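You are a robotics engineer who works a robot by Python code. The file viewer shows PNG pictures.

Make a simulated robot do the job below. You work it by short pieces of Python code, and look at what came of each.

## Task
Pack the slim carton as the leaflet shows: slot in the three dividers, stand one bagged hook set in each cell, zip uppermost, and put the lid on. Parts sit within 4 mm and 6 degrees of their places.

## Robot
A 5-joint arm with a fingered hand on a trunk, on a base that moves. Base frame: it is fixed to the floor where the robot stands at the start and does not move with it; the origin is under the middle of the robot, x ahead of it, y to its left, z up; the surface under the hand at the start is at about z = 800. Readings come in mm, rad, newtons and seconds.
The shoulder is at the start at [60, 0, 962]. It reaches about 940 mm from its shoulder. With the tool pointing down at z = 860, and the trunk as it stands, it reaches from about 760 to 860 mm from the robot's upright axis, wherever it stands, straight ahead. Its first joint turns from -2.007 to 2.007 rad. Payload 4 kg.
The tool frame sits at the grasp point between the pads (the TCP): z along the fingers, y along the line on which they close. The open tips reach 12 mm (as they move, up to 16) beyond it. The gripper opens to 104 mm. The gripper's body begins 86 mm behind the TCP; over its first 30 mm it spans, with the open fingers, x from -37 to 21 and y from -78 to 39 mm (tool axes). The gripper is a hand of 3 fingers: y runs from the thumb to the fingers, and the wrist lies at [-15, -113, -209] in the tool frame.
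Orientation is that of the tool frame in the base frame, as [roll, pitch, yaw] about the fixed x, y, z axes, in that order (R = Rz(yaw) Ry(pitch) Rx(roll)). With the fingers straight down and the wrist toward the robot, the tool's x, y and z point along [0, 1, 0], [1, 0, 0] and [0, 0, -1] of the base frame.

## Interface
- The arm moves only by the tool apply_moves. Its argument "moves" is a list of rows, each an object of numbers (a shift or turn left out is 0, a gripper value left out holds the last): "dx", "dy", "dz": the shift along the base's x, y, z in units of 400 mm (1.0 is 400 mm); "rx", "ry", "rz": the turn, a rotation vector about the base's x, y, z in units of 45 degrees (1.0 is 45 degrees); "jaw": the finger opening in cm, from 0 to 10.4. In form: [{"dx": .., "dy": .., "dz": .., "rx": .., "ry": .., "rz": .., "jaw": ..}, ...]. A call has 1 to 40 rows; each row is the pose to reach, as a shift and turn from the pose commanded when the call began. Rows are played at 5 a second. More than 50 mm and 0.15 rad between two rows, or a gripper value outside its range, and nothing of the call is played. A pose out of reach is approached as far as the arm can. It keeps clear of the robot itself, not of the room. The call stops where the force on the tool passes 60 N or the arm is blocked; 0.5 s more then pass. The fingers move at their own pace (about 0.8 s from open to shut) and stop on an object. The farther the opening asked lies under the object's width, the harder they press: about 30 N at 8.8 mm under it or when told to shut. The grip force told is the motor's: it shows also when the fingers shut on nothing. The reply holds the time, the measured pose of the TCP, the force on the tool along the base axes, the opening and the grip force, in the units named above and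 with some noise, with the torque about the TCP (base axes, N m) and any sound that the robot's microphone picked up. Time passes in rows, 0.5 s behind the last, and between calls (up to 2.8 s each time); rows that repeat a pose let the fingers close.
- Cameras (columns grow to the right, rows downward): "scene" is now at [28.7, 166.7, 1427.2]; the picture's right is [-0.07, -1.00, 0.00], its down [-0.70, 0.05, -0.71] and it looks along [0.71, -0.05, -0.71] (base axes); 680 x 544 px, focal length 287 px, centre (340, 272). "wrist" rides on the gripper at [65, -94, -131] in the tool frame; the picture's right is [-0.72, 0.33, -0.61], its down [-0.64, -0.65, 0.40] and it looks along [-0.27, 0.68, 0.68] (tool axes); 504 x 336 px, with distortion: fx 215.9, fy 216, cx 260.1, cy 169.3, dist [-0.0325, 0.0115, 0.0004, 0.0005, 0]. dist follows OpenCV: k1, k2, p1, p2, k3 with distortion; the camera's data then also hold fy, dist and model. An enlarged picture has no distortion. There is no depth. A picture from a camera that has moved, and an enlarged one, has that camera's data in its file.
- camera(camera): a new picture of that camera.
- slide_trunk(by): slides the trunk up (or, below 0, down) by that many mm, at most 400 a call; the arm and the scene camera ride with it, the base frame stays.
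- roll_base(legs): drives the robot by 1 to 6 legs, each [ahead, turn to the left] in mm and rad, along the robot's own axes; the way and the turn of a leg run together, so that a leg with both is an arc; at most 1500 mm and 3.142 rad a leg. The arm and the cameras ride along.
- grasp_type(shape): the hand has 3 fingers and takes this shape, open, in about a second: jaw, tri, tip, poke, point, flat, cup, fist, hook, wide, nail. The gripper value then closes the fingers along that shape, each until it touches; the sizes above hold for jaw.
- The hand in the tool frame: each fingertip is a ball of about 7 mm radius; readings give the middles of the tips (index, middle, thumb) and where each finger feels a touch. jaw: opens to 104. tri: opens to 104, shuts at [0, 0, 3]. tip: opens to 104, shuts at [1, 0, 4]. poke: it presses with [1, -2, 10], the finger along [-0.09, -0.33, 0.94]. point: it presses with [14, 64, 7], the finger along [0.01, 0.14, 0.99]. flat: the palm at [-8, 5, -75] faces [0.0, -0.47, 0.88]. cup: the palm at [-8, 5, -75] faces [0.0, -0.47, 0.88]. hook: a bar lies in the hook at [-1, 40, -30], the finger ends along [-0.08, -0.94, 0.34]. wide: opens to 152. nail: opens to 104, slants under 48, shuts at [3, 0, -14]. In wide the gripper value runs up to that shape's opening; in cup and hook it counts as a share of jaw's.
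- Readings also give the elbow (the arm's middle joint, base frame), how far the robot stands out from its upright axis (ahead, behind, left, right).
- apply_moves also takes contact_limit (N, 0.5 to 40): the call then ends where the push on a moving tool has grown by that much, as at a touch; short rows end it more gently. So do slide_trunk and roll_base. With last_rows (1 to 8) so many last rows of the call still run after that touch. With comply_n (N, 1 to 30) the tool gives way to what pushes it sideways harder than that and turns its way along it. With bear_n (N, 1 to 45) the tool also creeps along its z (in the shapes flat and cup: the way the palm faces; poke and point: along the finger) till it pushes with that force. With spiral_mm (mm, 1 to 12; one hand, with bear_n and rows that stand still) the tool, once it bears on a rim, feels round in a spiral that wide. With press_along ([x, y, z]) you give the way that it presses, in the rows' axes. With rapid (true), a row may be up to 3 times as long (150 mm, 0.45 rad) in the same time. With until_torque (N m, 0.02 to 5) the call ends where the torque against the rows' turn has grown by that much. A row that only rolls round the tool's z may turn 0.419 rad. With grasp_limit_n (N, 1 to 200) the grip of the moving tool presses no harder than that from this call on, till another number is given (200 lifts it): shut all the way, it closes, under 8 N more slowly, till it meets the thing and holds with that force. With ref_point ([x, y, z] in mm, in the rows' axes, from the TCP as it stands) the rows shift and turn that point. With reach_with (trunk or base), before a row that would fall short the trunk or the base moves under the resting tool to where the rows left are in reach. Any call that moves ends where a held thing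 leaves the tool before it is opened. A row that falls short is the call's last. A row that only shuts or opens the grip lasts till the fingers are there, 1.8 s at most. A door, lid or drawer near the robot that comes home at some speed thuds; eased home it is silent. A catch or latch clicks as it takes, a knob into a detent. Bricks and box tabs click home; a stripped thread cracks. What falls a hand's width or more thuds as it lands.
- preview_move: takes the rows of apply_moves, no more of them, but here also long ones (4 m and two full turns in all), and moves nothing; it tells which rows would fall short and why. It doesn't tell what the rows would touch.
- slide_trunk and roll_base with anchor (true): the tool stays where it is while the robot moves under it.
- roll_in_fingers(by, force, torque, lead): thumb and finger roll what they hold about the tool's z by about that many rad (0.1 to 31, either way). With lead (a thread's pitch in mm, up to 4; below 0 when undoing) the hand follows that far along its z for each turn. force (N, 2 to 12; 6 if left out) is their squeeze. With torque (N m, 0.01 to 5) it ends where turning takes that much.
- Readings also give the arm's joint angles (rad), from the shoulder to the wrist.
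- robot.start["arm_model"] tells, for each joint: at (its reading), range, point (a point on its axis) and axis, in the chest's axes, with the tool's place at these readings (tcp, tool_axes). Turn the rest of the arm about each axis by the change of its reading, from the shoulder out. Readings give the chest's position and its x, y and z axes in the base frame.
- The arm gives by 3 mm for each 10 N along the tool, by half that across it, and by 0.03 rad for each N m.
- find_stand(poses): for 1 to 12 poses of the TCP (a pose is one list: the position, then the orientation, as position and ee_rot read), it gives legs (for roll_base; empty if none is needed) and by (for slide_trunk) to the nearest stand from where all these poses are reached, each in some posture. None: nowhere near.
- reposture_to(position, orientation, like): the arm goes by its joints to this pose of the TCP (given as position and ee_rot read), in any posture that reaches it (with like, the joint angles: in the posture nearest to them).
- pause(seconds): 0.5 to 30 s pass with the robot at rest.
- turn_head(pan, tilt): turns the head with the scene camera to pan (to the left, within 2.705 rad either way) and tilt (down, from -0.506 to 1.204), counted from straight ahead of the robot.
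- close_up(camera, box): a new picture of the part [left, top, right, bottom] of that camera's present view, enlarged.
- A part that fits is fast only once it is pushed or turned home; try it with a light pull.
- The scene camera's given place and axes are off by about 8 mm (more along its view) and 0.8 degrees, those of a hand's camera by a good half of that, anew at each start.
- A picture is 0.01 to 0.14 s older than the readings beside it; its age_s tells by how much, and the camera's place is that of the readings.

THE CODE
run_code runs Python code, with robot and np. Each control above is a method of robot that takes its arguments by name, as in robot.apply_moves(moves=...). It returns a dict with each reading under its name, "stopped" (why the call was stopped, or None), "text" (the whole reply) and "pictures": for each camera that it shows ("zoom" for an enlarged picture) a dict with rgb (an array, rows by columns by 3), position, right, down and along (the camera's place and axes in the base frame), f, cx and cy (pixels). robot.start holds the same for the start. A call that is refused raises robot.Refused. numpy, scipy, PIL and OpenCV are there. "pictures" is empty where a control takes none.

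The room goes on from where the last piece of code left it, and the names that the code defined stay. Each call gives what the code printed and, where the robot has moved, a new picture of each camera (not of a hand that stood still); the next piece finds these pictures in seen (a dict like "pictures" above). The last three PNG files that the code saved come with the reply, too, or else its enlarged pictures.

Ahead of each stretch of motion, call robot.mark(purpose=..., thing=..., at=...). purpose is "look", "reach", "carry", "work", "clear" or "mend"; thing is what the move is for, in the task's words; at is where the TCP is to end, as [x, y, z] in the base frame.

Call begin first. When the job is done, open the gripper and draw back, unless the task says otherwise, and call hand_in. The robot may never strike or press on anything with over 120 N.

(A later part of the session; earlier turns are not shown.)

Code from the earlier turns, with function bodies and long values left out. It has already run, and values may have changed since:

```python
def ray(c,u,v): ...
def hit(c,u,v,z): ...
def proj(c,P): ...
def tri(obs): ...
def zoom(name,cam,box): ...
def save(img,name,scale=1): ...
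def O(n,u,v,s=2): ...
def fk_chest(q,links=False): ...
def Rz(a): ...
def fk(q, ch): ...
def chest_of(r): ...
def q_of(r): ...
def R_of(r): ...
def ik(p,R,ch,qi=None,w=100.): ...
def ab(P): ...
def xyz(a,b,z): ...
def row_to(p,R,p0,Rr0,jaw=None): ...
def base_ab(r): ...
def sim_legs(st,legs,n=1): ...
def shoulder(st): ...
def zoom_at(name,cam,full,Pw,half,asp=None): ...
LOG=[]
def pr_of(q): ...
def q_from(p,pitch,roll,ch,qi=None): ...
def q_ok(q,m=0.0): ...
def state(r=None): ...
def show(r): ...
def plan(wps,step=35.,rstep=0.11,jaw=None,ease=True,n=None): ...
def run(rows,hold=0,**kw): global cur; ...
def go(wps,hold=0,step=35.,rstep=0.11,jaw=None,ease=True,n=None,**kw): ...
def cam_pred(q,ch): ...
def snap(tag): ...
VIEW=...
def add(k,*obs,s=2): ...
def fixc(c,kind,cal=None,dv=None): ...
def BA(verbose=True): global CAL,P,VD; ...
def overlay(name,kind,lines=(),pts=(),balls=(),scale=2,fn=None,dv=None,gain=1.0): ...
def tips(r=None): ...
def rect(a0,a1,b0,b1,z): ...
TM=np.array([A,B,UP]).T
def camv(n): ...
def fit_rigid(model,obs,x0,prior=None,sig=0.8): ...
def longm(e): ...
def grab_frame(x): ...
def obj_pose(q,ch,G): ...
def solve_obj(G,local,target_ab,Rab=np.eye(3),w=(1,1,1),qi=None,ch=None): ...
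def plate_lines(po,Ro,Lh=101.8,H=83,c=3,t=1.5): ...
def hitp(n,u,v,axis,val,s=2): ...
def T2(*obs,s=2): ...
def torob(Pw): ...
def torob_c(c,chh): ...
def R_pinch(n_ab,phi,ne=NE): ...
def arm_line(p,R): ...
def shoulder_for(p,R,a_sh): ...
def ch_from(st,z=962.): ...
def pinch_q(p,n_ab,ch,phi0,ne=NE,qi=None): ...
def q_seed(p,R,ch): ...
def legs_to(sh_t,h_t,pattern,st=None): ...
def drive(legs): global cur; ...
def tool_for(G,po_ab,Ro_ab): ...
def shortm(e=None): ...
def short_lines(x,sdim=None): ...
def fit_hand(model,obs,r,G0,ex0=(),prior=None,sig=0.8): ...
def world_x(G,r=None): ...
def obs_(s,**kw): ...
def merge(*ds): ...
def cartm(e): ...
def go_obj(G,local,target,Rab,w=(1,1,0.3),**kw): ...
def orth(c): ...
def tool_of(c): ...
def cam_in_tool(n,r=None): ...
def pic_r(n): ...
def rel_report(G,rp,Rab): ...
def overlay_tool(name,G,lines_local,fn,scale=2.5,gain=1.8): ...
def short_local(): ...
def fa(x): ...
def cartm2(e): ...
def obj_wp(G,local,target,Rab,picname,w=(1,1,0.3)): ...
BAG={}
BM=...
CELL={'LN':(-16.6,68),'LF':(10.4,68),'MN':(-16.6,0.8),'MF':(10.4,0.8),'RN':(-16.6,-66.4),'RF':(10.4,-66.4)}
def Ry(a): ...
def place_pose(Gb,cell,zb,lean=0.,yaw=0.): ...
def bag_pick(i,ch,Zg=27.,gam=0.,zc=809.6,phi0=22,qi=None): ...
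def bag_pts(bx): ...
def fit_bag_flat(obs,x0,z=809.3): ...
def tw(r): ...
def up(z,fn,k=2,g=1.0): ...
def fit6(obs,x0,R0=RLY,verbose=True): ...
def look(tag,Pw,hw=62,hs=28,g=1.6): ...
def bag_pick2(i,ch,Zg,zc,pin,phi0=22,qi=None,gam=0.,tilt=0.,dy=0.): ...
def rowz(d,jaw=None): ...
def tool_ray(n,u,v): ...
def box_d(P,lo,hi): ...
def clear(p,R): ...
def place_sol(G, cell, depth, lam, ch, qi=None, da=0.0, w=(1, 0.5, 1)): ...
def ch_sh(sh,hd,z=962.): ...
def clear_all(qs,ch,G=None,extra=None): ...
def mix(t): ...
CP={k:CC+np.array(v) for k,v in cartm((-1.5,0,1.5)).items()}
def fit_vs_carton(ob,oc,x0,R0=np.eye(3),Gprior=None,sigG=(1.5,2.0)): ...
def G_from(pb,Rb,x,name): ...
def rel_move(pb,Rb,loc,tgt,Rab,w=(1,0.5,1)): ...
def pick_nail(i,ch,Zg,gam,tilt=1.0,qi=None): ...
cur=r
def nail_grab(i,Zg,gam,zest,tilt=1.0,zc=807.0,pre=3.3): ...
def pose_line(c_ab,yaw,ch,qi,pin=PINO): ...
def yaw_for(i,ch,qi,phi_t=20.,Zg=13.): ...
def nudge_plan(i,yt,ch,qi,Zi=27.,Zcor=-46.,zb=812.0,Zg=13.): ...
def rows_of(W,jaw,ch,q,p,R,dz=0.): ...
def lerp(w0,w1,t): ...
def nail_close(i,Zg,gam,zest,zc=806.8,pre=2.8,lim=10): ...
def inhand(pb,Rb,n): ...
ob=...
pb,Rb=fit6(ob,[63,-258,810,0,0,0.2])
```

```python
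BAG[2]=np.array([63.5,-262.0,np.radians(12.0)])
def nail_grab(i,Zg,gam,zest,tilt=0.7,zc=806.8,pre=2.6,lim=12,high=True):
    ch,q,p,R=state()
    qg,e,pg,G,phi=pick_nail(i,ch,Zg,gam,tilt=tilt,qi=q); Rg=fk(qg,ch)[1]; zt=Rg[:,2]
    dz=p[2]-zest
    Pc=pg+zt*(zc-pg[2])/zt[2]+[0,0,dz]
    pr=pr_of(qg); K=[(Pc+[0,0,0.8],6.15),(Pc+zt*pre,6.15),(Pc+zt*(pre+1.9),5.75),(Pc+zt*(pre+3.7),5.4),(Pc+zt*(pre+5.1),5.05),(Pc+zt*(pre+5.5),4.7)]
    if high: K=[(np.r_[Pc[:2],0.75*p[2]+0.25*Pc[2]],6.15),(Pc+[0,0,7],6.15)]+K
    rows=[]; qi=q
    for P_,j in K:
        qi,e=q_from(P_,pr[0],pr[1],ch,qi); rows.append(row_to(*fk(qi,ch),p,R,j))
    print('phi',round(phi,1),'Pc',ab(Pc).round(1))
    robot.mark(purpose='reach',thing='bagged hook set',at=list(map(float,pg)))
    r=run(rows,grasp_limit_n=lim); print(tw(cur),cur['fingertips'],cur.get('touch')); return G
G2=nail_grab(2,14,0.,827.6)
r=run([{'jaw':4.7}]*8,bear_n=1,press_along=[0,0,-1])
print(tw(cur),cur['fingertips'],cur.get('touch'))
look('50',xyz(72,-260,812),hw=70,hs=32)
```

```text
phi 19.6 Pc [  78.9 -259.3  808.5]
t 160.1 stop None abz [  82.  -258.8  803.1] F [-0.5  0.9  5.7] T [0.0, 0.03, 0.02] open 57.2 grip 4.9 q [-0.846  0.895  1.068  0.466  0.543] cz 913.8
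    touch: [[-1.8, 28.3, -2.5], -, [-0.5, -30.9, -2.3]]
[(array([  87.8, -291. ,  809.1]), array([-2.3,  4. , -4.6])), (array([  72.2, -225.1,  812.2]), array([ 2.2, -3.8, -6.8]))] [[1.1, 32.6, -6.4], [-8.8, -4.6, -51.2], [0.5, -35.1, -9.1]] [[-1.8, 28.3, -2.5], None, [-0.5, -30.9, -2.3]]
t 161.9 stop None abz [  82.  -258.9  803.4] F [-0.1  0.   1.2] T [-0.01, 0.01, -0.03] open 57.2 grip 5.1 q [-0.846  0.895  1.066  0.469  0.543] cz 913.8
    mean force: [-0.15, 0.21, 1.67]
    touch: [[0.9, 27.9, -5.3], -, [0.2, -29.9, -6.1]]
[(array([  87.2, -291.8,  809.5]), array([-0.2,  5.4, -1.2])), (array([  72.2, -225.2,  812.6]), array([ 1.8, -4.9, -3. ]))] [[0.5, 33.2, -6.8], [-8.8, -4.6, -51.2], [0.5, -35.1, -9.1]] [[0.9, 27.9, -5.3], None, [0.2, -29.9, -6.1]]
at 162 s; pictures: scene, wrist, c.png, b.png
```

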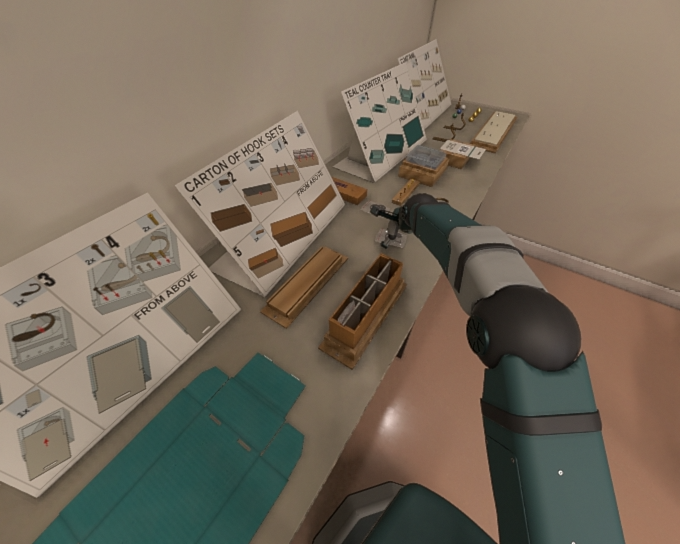

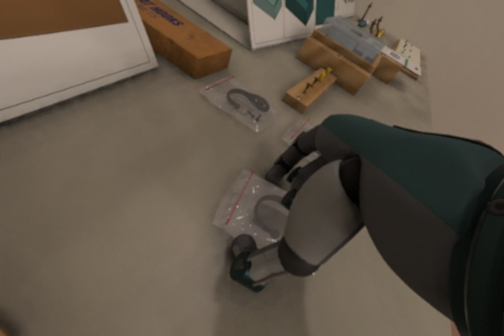

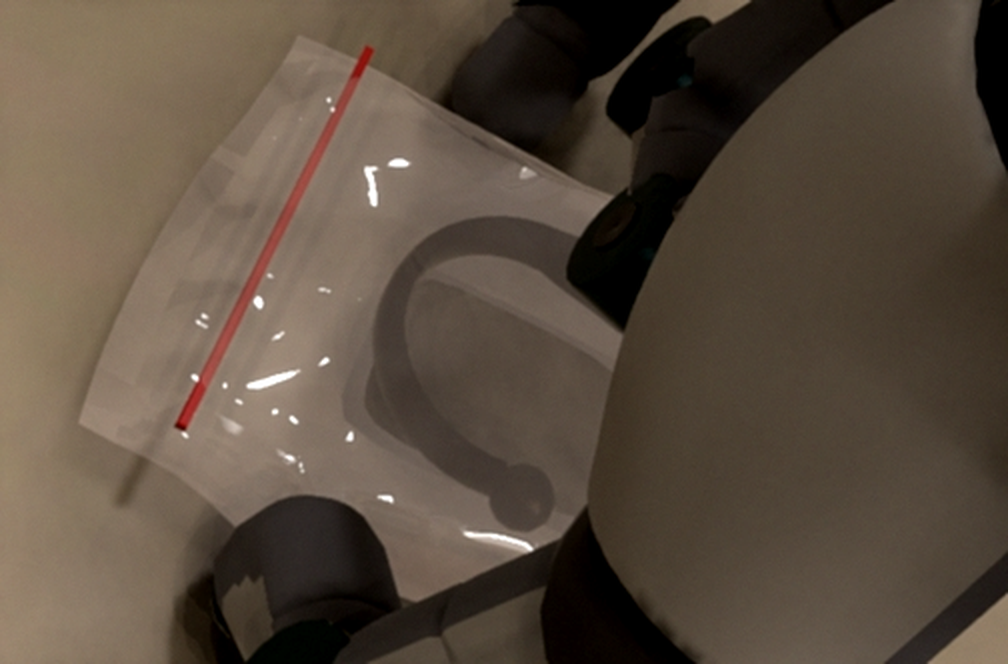

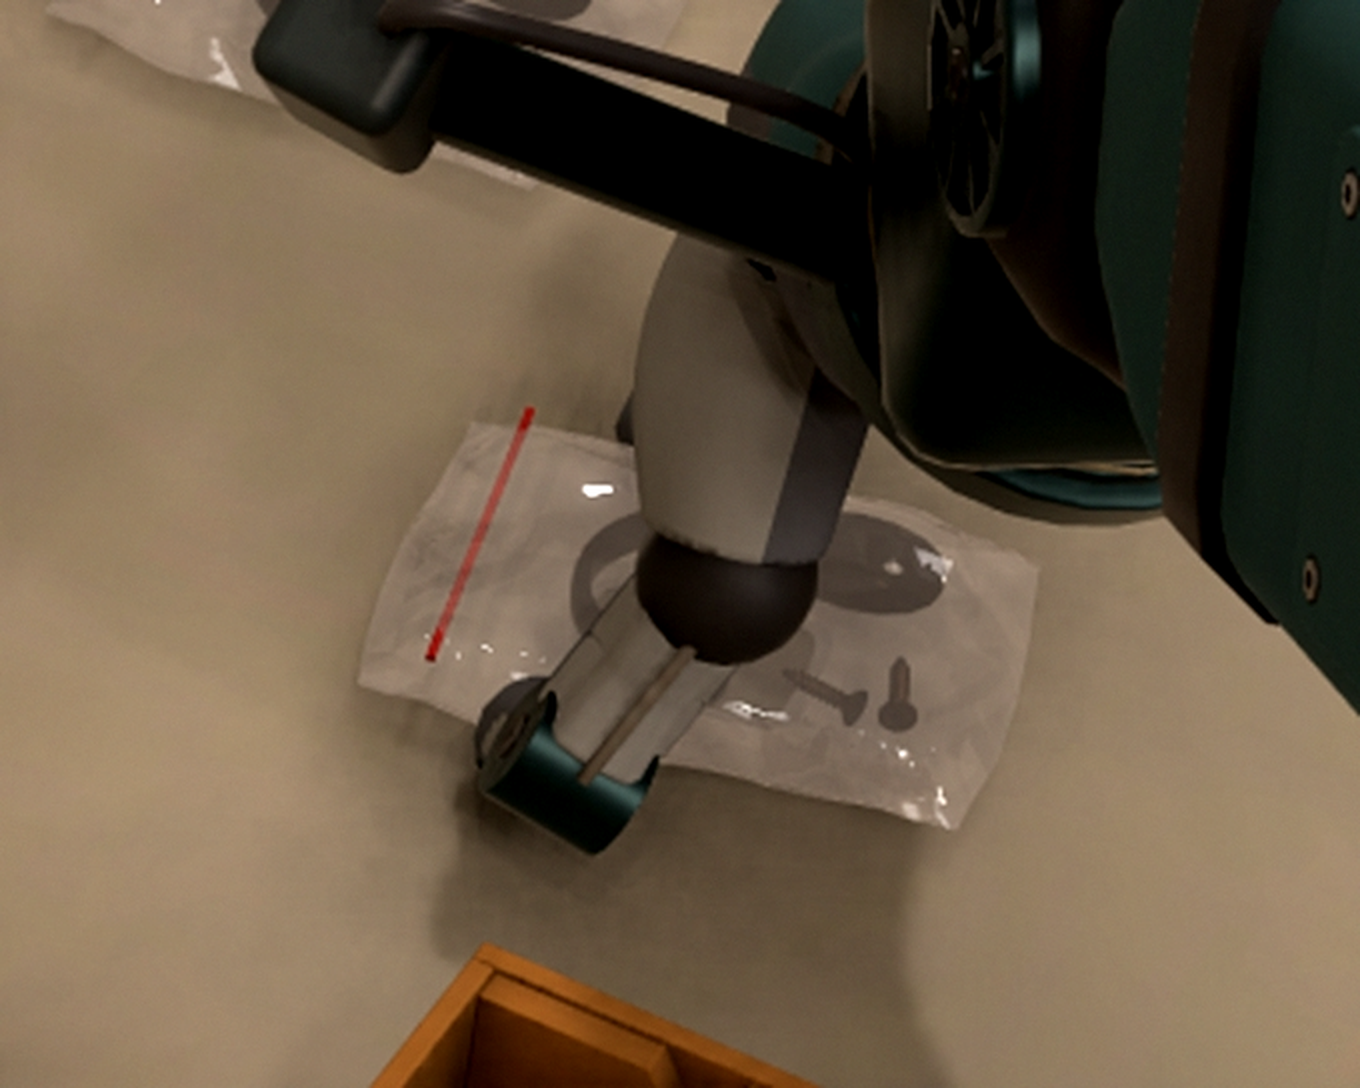

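```python
robot.mark(purpose='carry',thing='bagged hook set',at=list(map(float,np.array(cur['position'])+[0,0,3.5])))
r=run([{'dz':0.32*k/400} for k in range(1,12)])
print(tw(cur),cur['fingertips'],cur.get('touch'))
look('51',xyz(72,-260,812),hw=70,hs=32)
```

```text
t 164.6 stop None abz [  82.2 -258.7  805.2] F [-0.2 -0.1  0.3] T [-0.03, 0.02, 0.01] open 53.9 grip 7.1 q [-0.848  0.894  1.059  0.478  0.543] cz 913.8
    touch: [[-0.6, 26.4, -4.9], -, [0.6, -28.0, -2.8]]
[(array([  85.2, -289.9,  813.4]), array([ 0.4,  4.8, -4.1])), (array([  72.6, -228.2,  814.3]), array([ 3.5, -3.3, -5.9]))] [[-0.5, 31.0, -9.3], [-8.8, -4.6, -51.2], [0.0, -32.0, -9.2]] [[-0.6, 26.4, -4.9], None, [0.6, -28.0, -2.8]]
at 165 s; pictures: scene, wrist, c.png, b.png
```

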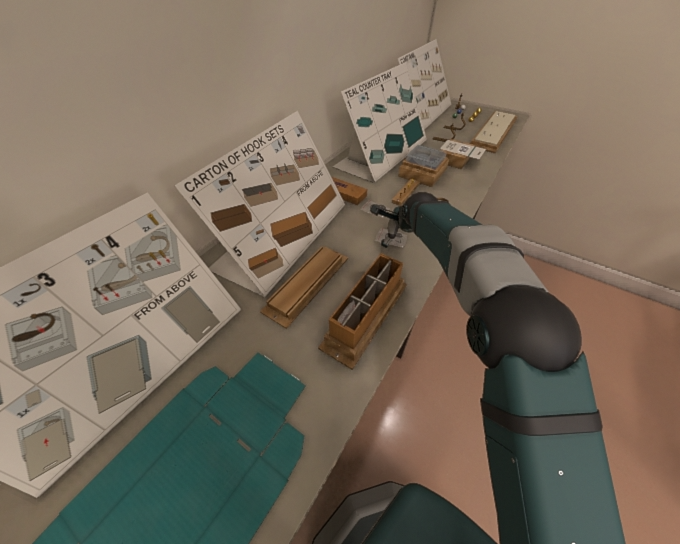

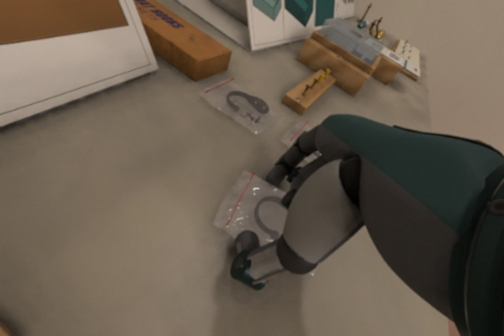

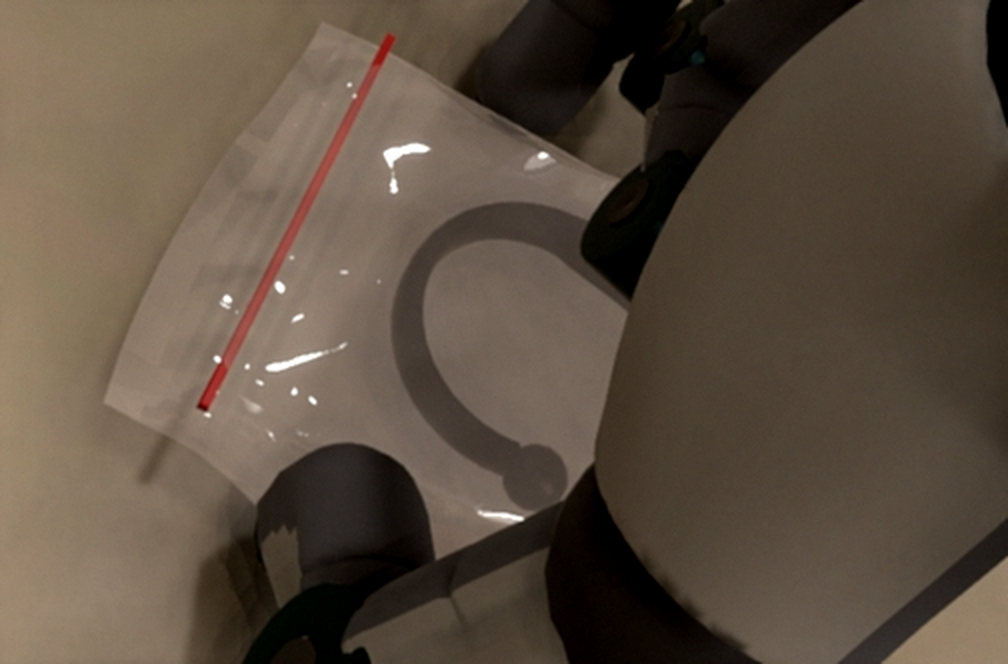

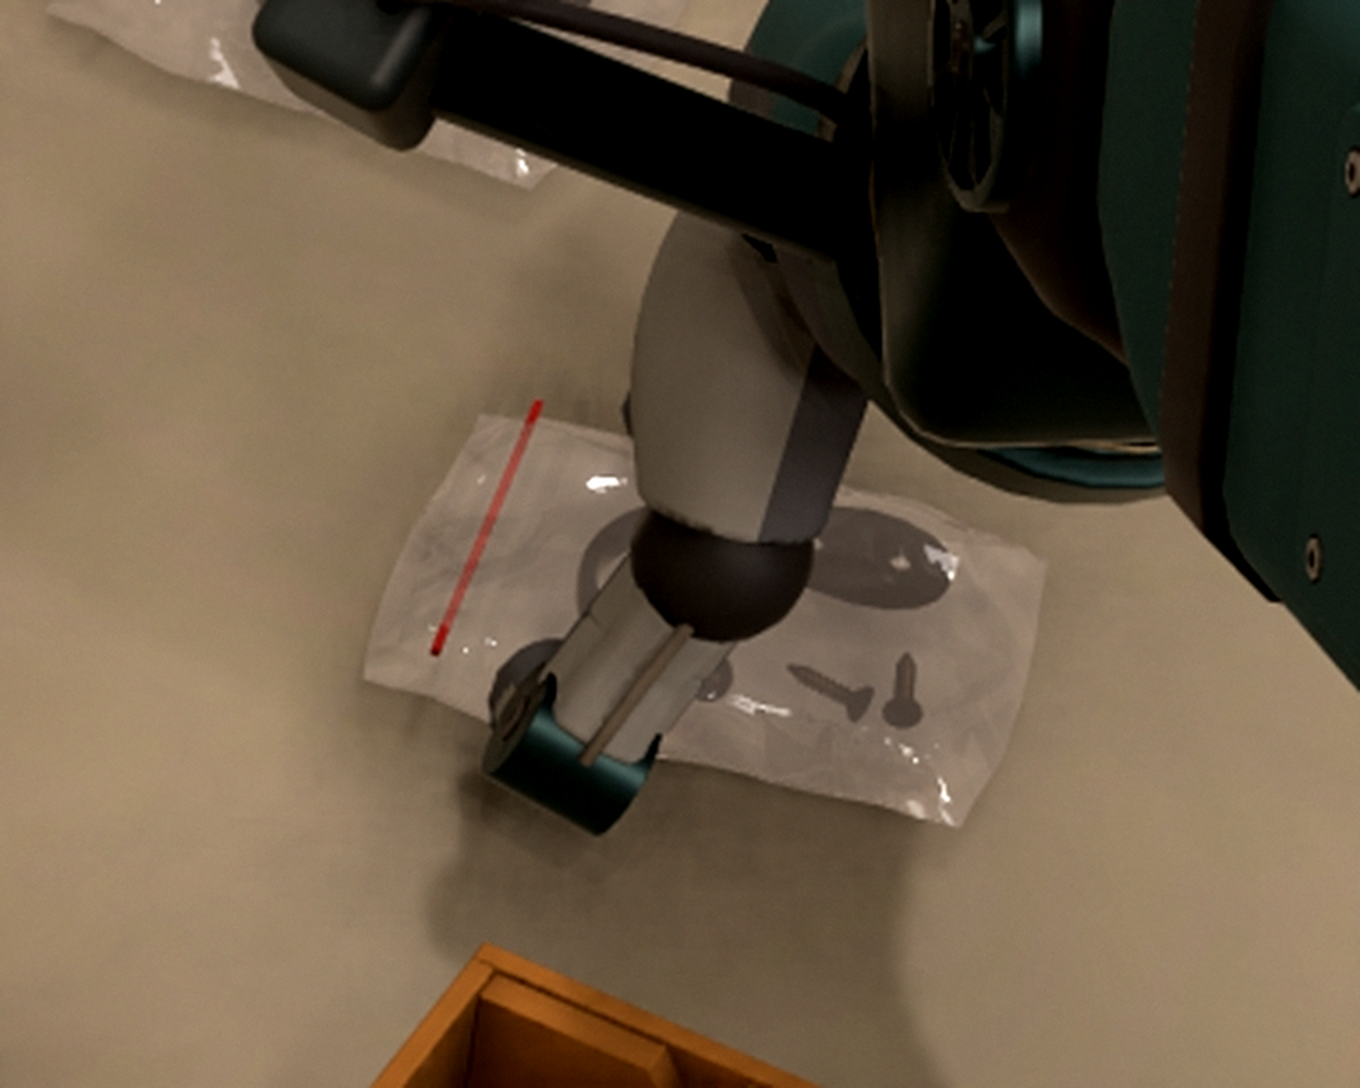

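```python
robot.mark(purpose='carry',thing='bagged hook set',at=list(map(float,np.array(cur['position'])+[0,0,30])))
r=run([{'dz':d/400} for d in (1,3,8,17,30)],grasp_limit_n=10)
print(tw(cur),cur['fingertips'],cur.get('touch'))
look('52',xyz(72,-260,842),hw=70,hs=32)
```

```text
t 166.0 stop None abz [  81.2 -258.3  835.6] F [-0.5 -0.7  0.1] T [0.01, -0.01, 0.01] open 53.5 grip 10.1 q [-0.848  0.86   1.031  0.538  0.543] cz 913.8
    touch: [[-0.1, 27.0, -6.9], -, [0.7, -28.3, -1.8]]
[(array([  84.6, -288.5,  845.6]), array([-0.1,  3.2, -3.9])), (array([  71.8, -227.1,  845.3]), array([ 3.5, -3.5, -7.4]))] [[0.7, 30.1, -10.8], [-8.6, -1.7, -57.6], [0.6, -32.6, -9.6]] [[-0.1, 27.0, -6.9], None, [0.7, -28.3, -1.8]]
at 166 s; pictures: scene, wrist, c.png, b.png
```

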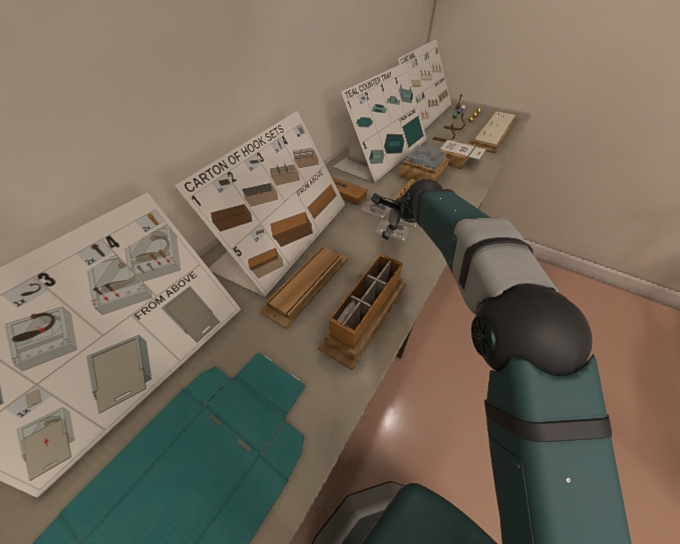

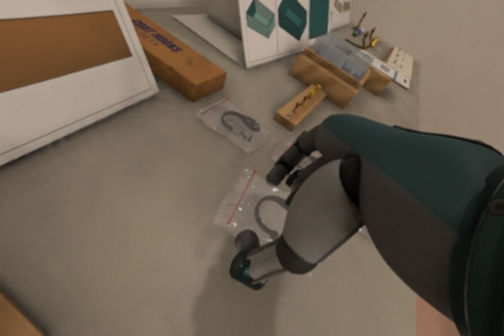

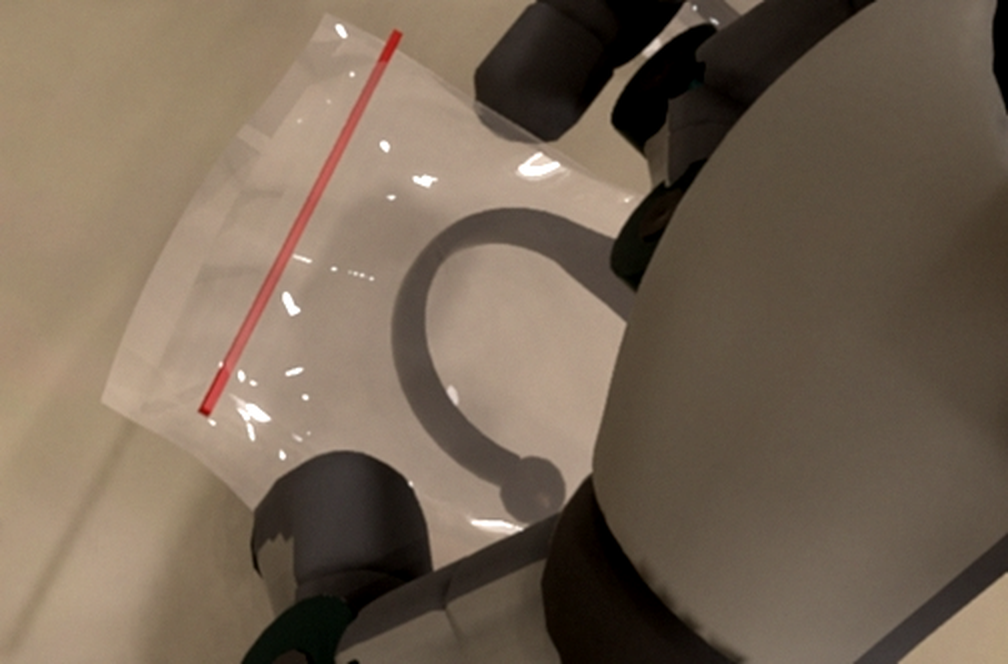

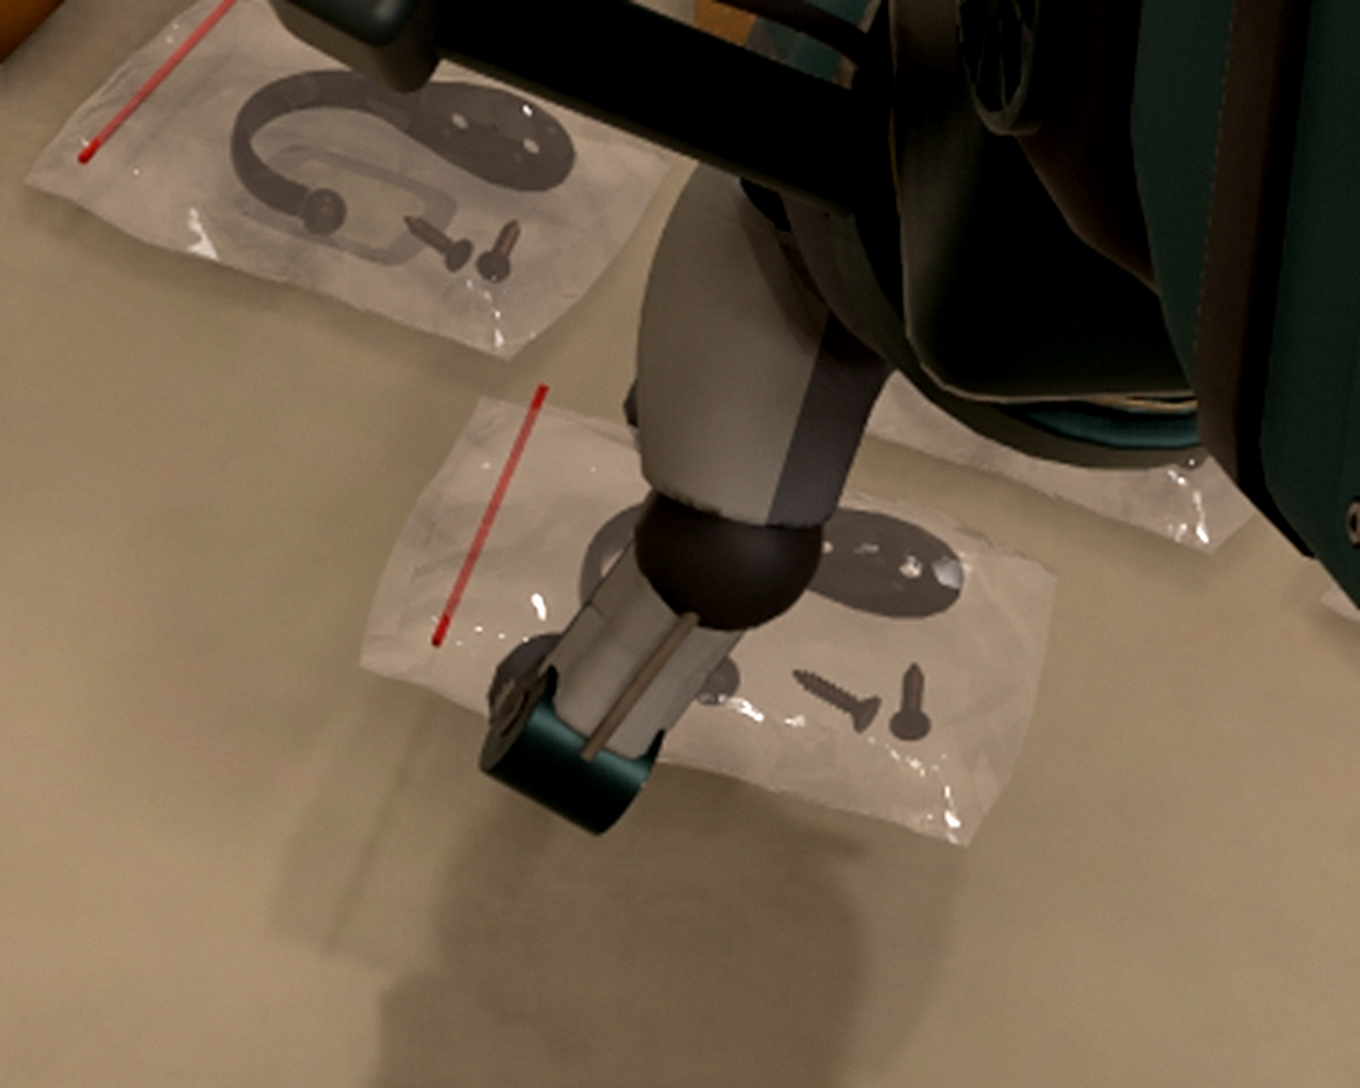

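```python
ob=obs_(2,zL=[('v52a',204,413),('v52h',438,644)],zR=[('v52a',398,33),('v52h',543,388)],tl=[('v52a',102,402),('v52h',360,664)],tr=[('v52a',325,13),('v52h',480,397)],bl=[('v52h',968,845)],br=[('v52h',1058,576)],ball=[('v52a',533,489)])
pb,Rb=fit6(ob,[63,-258,842,0,0,0.2]); G2=inhand(pb,Rb,'v52a')
st=base_ab(cur)
for d in (60,68,76):
    st2=sim_legs(st,[[d,0.]])[-1]; ch2=ch_from(st2,975.)
    for cell,lam in (('MF',6),('MN',2),('MN',5)):
        wp,ee,qp=place_sol(G2,cell,28,lam,ch2); wp2,ee2,qp2=place_sol(G2,cell,-14,lam,ch2)
        print(d,shoulder(st2).round(0),cell,lam,qp.round(2),qp2.round(2),ee.round(1),clear(*fk(qp,ch2)))
```

```text
pos [  64.2 -261.2  840. ] rot deg [-0.8 -4.1 12.6] off [-0.5  1.7  1.1] res [-0.2 -0.4 -0.4 -0.7 -0.  -1.1  0.9 -0.   0.4 -0.2  1.3  0.2 -0.   0.4  0.5  1.4 -0.5  0.5 -1.8 -1.5 -0.1  1.2 -0.4  1.1  0.7]
G [-14.   -0.7 -11.3] rel lean 15.7 skew -0.5 tilt 1.8
tip [ -2.5 -31.   14. ] touch [  1.4 -27.8  14.3]
tip [-3.3 31.7 14.7] touch [ 4.3 27.6 16.9]
60 [-411.  281.] MF 6 [-1.14  0.63  2.47 -1.66  1.69] [-1.15  0.48  2.49 -1.53  1.68] [ 0.1 -0.3 -1. ] {'carton': (0.8, 12), 'holder': (46.6, 42), 'table': (44.3, 56), 'rack': (142.9, 3)}
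60 [-411.  281.] MN 2 [-1.11  0.68  2.51 -1.82  1.74] [-1.11  0.51  2.55 -1.68  1.73] [ 0.3 -1.1 -2.5] {'carton': (2.7, 8), 'holder': (55.7, 42), 'table': (45.6, 56), 'rack': (165.7, 3)}
60 [-411.  281.] MN 5 [-1.11  0.64  2.52 -1.75  1.71] [-1.11  0.47  2.56 -1.6   1.7 ] [ 0.3 -1.  -2.8] {'carton': (3.4, 8), 'holder': (59.5, 34), 'table': (51.9, 56), 'rack': (164.4, 3)}
68 [-413.  273.] MF 6 [-1.15  0.63  2.48 -1.66  1.68] [-1.16  0.47  2.5  -1.53  1.68] [ 0.  -0.1 -0.2] {'carton': (1.0, 12), 'holder': (46.7, 42), 'table': (45.0, 56), 'rack': (142.9, 0)}
68 [-413.  273.] MN 2 [-1.12  0.68  2.52 -1.82  1.73] [-1.12  0.51  2.56 -1.69  1.73] [ 0.2 -0.7 -1.7] {'carton': (2.7, 8), 'holder': (55.9, 42), 'table': (46.9, 56), 'rack': (165.9, 3)}
68 [-413.  273.] MN 5 [-1.12  0.64  2.53 -1.75  1.7 ] [-1.13  0.47  2.57 -1.61  1.7 ] [ 0.2 -0.7 -2. ] {'carton': (3.4, 8), 'holder': (59.6, 42), 'table': (53.0, 56), 'rack': (164.6, 3)}
76 [-415.  265.] MF 6 [-1.17  0.62  2.49 -1.66  1.68] [-1.17  0.47  2.51 -1.53  1.68] [-0.1  0.1  0.6] {'carton': (1.2, 12), 'holder': (46.9, 42), 'table': (45.7, 56), 'rack': (142.5, 0)}
76 [-415.  265.] MN 2 [-1.14  0.67  2.53 -1.82  1.73] [-1.14  0.5   2.57 -1.69  1.73] [ 0.1 -0.4 -0.9] {'carton': (2.7, 8), 'holder': (56.0, 42), 'table': (48.1, 56), 'rack': (166.1, 3)}
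76 [-415.  265.] MN 5 [-1.14  0.63  2.54 -1.75  1.7 ] [-1.14  0.46  2.58 -1.61  1.69] [ 0.1 -0.4 -1.1] {'carton': (3.4, 8), 'holder': (59.7, 42), 'table': (54.1, 56), 'rack': (164.8, 3)}
at 166 s; pictures: none, as the robot has not moved
```

```python
legs=[[68.,np.radians(-3.5)]]
st=base_ab(cur); st2=sim_legs(st,legs)[-1]; ch2=ch_from(st2,986.); print(shoulder(st2))
wp,e,qh=place_sol(G2,'MF',-4,5,ch2); print(qh,e,ab(wp[0]))
robot.mark(purpose='carry',thing='bagged hook set',at=list(map(float,wp[0])))
r=robot.slide_trunk(by=72); cur=r; LOG.append(r); show(r)
ch,q,p,R=state(); ch2[2]=ch[2]; wp,e,qh=place_sol(G2,'MF',-9,5,ch2)
ph,Rh=fk(qh,ch); p0r=pr_of(q); p1r=pr_of(qh); print(ab(p),ab(ph))
def between(t,z): P_=p*(1-t)+ph*t; P_[2]=z; return P_
wps=[(between(0.22,950),*mix(0.22)),(between(0.6,982),*mix(0.68)),(ph,*p1r)]
rows,qs=plan(wps,step=34,rstep=0.11); print(len(rows),clear_all(qs,ch,G2),np.max(qs,0).round(2))
ca=clear_all(qs,ch,G2)
if cur['finger_force']>6 and ca['carton'][0]>10 and ca['bag-carton'][0]>6:
    r=run(rows)
    if r['stopped'] is None: r=drive(legs)
def look_place(tag,cell):
    c=CELL[cell]; w,s=snap('v'+tag); VIEW['v'+tag+'w']=tag+'w'; VIEW['v'+tag+'s']=tag+'s'
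    za=zoom_at('v'+tag+'a','wrist',w,xyz(c[0]-8,c[1]+38,897),70); up(za,'/tmp/c.png',2,1.6); VIEW['v'+tag+'a']=tag+'w'
    zh=zoom_at('v'+tag+'h','scene',s,xyz(c[0]-8,c[1]+5,922),50); up(zh,'/tmp/b.png',2,1.6); VIEW['v'+tag+'h']=tag+'s'
    zb=zoom('v'+tag+'b','wrist',[195,160,319,243]); up(zb,'/tmp/a.png',2,1.6); VIEW['v'+tag+'b']=tag+'w'
look_place('53','MF')
```

```text
[-418.692  274.441]
[-1.223  0.567  2.469 -1.606  1.692] [-0.014  0.04   0.26 ] [ 22.882   0.288 956.123]
t 167.4 stop None abz [  81.3 -257.7  905.6] F [-0.5  0.1 -0.3] T [-0.02, 0.0, 0.01] open 53.5 grip 10.1 q [-0.848  0.862  1.033  0.534  0.543] cz 984.9
    touch: [[-0.5, 26.8, -6.1], -, [1.8, -28.1, -1.7]]
[  80.662 -259.167  907.37 ] [ 57.159  91.919 961.104]
16 {'carton': (11.2, 15, 42), 'bag-carton': (21.9, 15), 'holder': (57.8, 15, 56), 'bag-holder': (77.0, 15), 'table': (73.0, 15, 55), 'bag-table': (104.1, 15), 'rack': (131.8, 1, 3), 'bag-rack': (110.3, 15)} [-0.86  0.78  2.47  0.44  1.69]
t 171.2 stop None abz [ 58.   93.9 959.6] F [-0.7  0.2 -0.2] T [0.02, 0.02, -0.01] open 53.0 grip 10.3 q [-1.225  0.541  2.477 -1.581  1.689] cz 984.9
    touch: [[-1.3, 27.2, -7.2], -, [1.7, -27.8, -2.9]]
base [-403.   332.7] -105.6 shoulder [-419.1  274.9]
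t 172.4 stop None abz [ 22.6   2.3 958.7] F [ 0.   0.5 -0.1] T [-0.03, 0.02, -0.01] open 53.0 grip 10.3 q [-1.227  0.546  2.473 -1.59   1.688] cz 984.4
    touch: [[0.4, 27.5, -6.8], -, [1.4, -27.7, -3.5]]
at 172 s; pictures: scene, wrist, c.png, b.png, a.png
```

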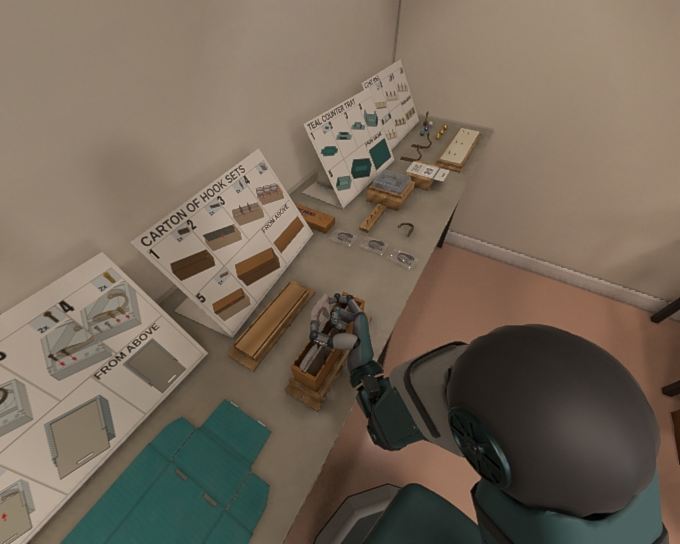

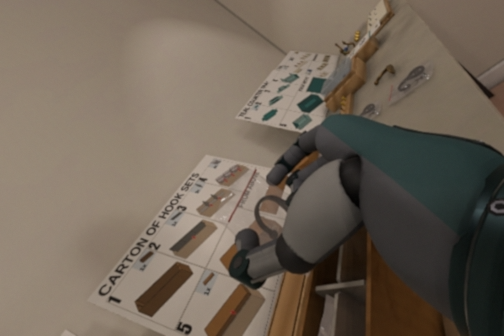

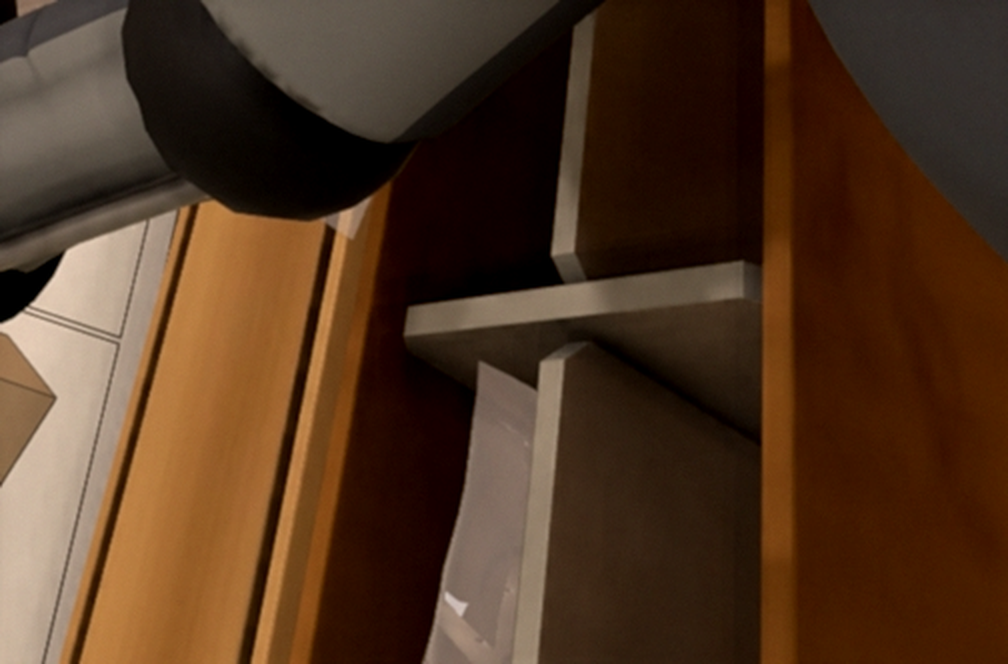

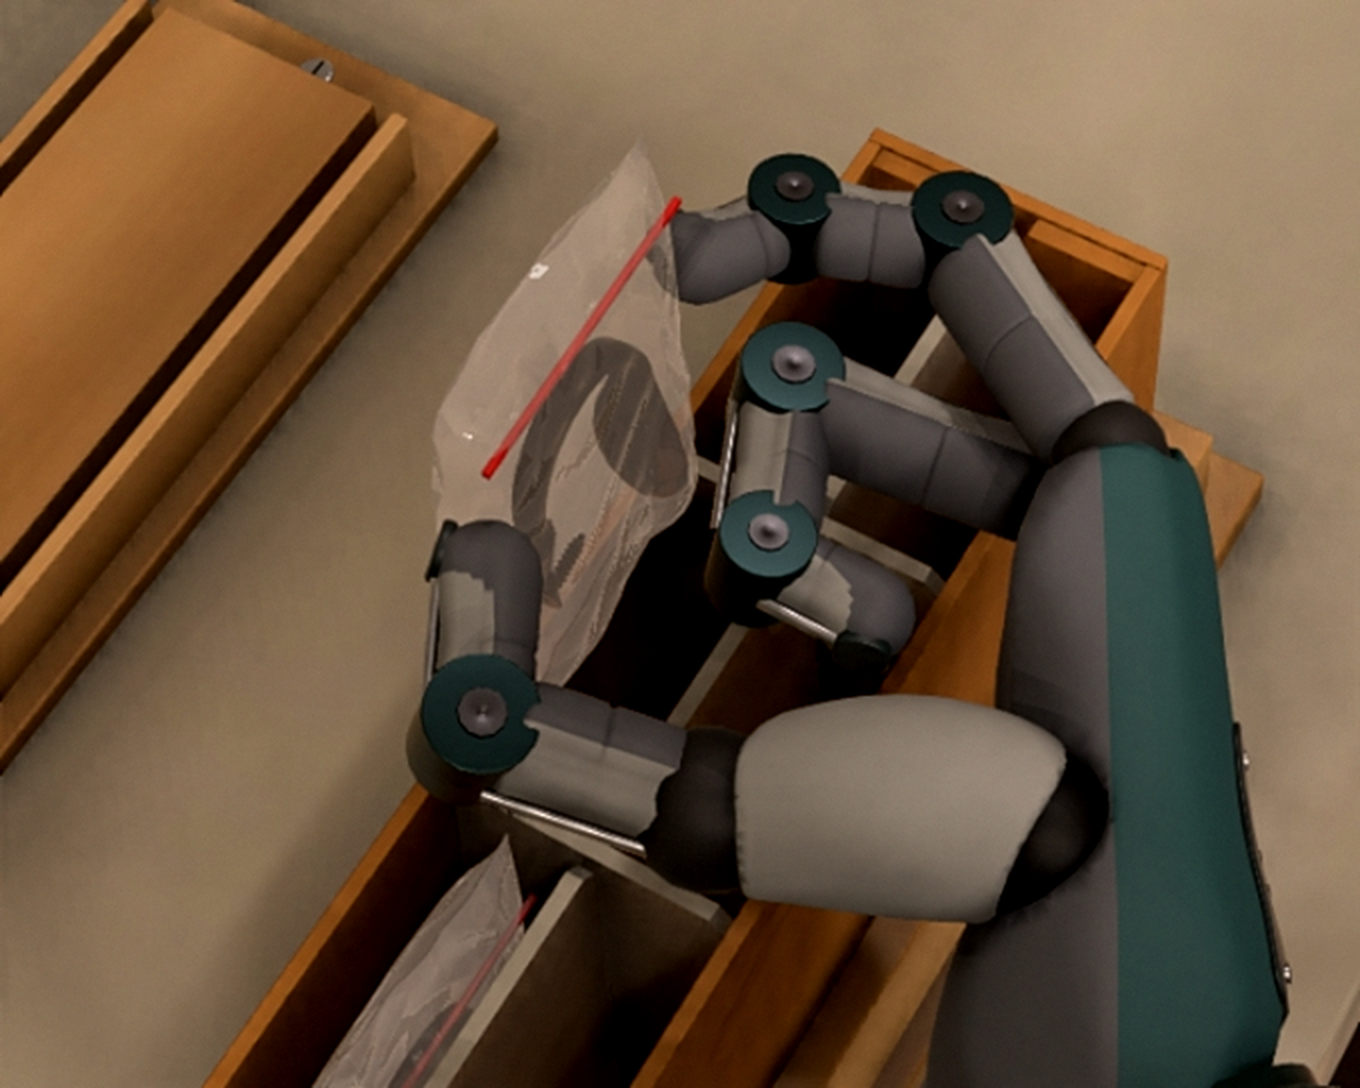

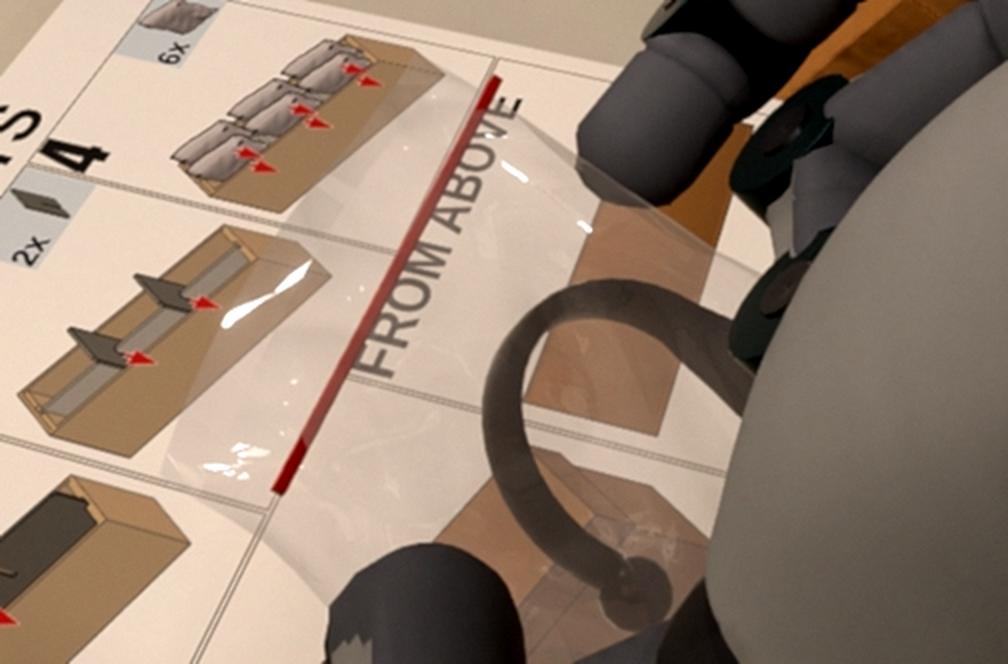

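```python
for i,b0 in ((1,34.2),(2,-32.6)):
    for nm,a_ in (('f',18.4),('n',-24.9)):
        CP[f'h{i}{nm}L']=np.array([a_,b0+1.5,895.]); CP[f'h{i}{nm}R']=np.array([a_,b0-1.5,895.])
ob=obs_(2,zL=[('v53b',278,492),('v53h',487,474)],zR=[('v53b',496,78),('v53h',677,200)],bl=[('v53a',352,239)],tr=[('v53h',641,140)],tl=[('v53b',163,468)],ball=[('v53b',635,593)])
oc=obs_(2,s1L=[('v53a',552,360),('v53h',573,872)],s1R=[('v53a',563,254)],h1fR=[('v53a',408,306)],h1fL=[('v53a',403,337)],h1nR=[('v53a',743,262)],h1nL=[('v53a',743,298)],fR=[('v53h',876,129)],nR=[('v53h',1167,262)])
pb,Rb,x=fit_vs_carton(ob,oc,[10,0,940,0,0,0],Gprior=G2)
print('bl',(pb+Rb@BM['bl']).round(1),'br',(pb+Rb@BM['br']).round(1))
for nm,uv in [('far wall in',(385,185)),('far wall in2',(285,655)),('near in',(763,300)),('near out',(795,300))]:
    print(nm,(hitp('v53a',*uv,2,896.5+x[8])-x[6:9]).round(1))
```

```text
pos [ 16.    0.2 944.3] rot deg [1.1 2.  2. ] offw [-1.4  1.7 -0.9] offs [ 1.4  1.6 -0.9] 
res [-0.3 -1.6  0.6  0.9  1.2 -0.8  0.6 -0.4  0.2  0.5 -0.  -3.4 -0.7  2.5  0.3  1.1 -0.5 -0.8  0.4  0.5 -1.  -1.5  0.2  0.8  0.4  0.2  0.3 -0.3  0.1  0.  -1.1
  2.  -0.6  0.7 -0.8  1.  -0.5  0.8  0.9 -0.5  0.4 -0.2  0.1  0.7 -1.6  0.8]
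bottom seam centre [ 18.4   1.2 903.7] shoulder centre [ 15.    0.8 916.3]
bl [ 17.2  30.1 904.1] br [ 20.5 -27.1 903.3]
far wall in [ 24.   19.4 896.5]
far wall in2 [ 26.7  64.7 896.5]
near in [-28.3  36.8 896.5]
near out [-31.3  37.1 896.5]
at 172 s; pictures: none, as the robot has not moved
```

```python
def insert(pb,Rb,cell,depth=27,lam=6,da=0.):
    c=CELL[cell]
    wpa,Gc=rel_move(pb,Rb,[0,0,-40.5],[c[0]-0.3+da,c[1],899.],Ry(np.radians(lam-1)))
    wp,Gc=rel_move(pb,Rb,[0,0,-40.5+depth],[c[0]+0.5+da,c[1],896.5],Ry(np.radians(lam)))
    robot.mark(purpose='carry',thing='bagged hook set',at=list(map(float,wp[0])))
    ch,q,p,R=state(); W=[wpa]+[lerp(wpa,wp,t) for t in (0.25,0.5,0.75,1.0)]
    rows=rows_of(W,None,ch,q,p,R)
    return run(rows,contact_limit=2.5)
r=insert(pb,Rb,'MF',27,6); print(cur['fingertips'])
look('54',xyz(5,1,915),hw=100,hs=45)
```

```text
shift [-1.5  1.  -5.4] q [-1.23  0.53  2.49 -1.56  1.64] err [-0.   0.1  1.4] {'carton': (24.1, 20), 'holder': (75.0, 56), 'table': (78.4, 56), 'rack': (163.0, 3)}
shift [ -2.5   0.9 -35. ] q [-1.22  0.63  2.47 -1.62  1.63] err [-0.1  0.2  1.3] {'carton': (5.1, 10), 'holder': (53.6, 34), 'table': (52.9, 56), 'rack': (143.3, 3)}
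t 174.3 stop None abz [ 21.    1.3 925.4] F [0.  0.2 0.5] T [-0.06, -0.04, 0.01] open 53.0 grip 10.1 q [-1.222  0.625  2.466 -1.614  1.625] cz 985.1
    touch: [[0.5, 27.2, -7.1], -, [1.9, -27.6, -3.2]]
[[1.0, 31.2, -10.6], [-8.6, -1.7, -57.6], [0.6, -32.6, -9.6]]
at 174 s; pictures: scene, wrist, c.png, b.png
```

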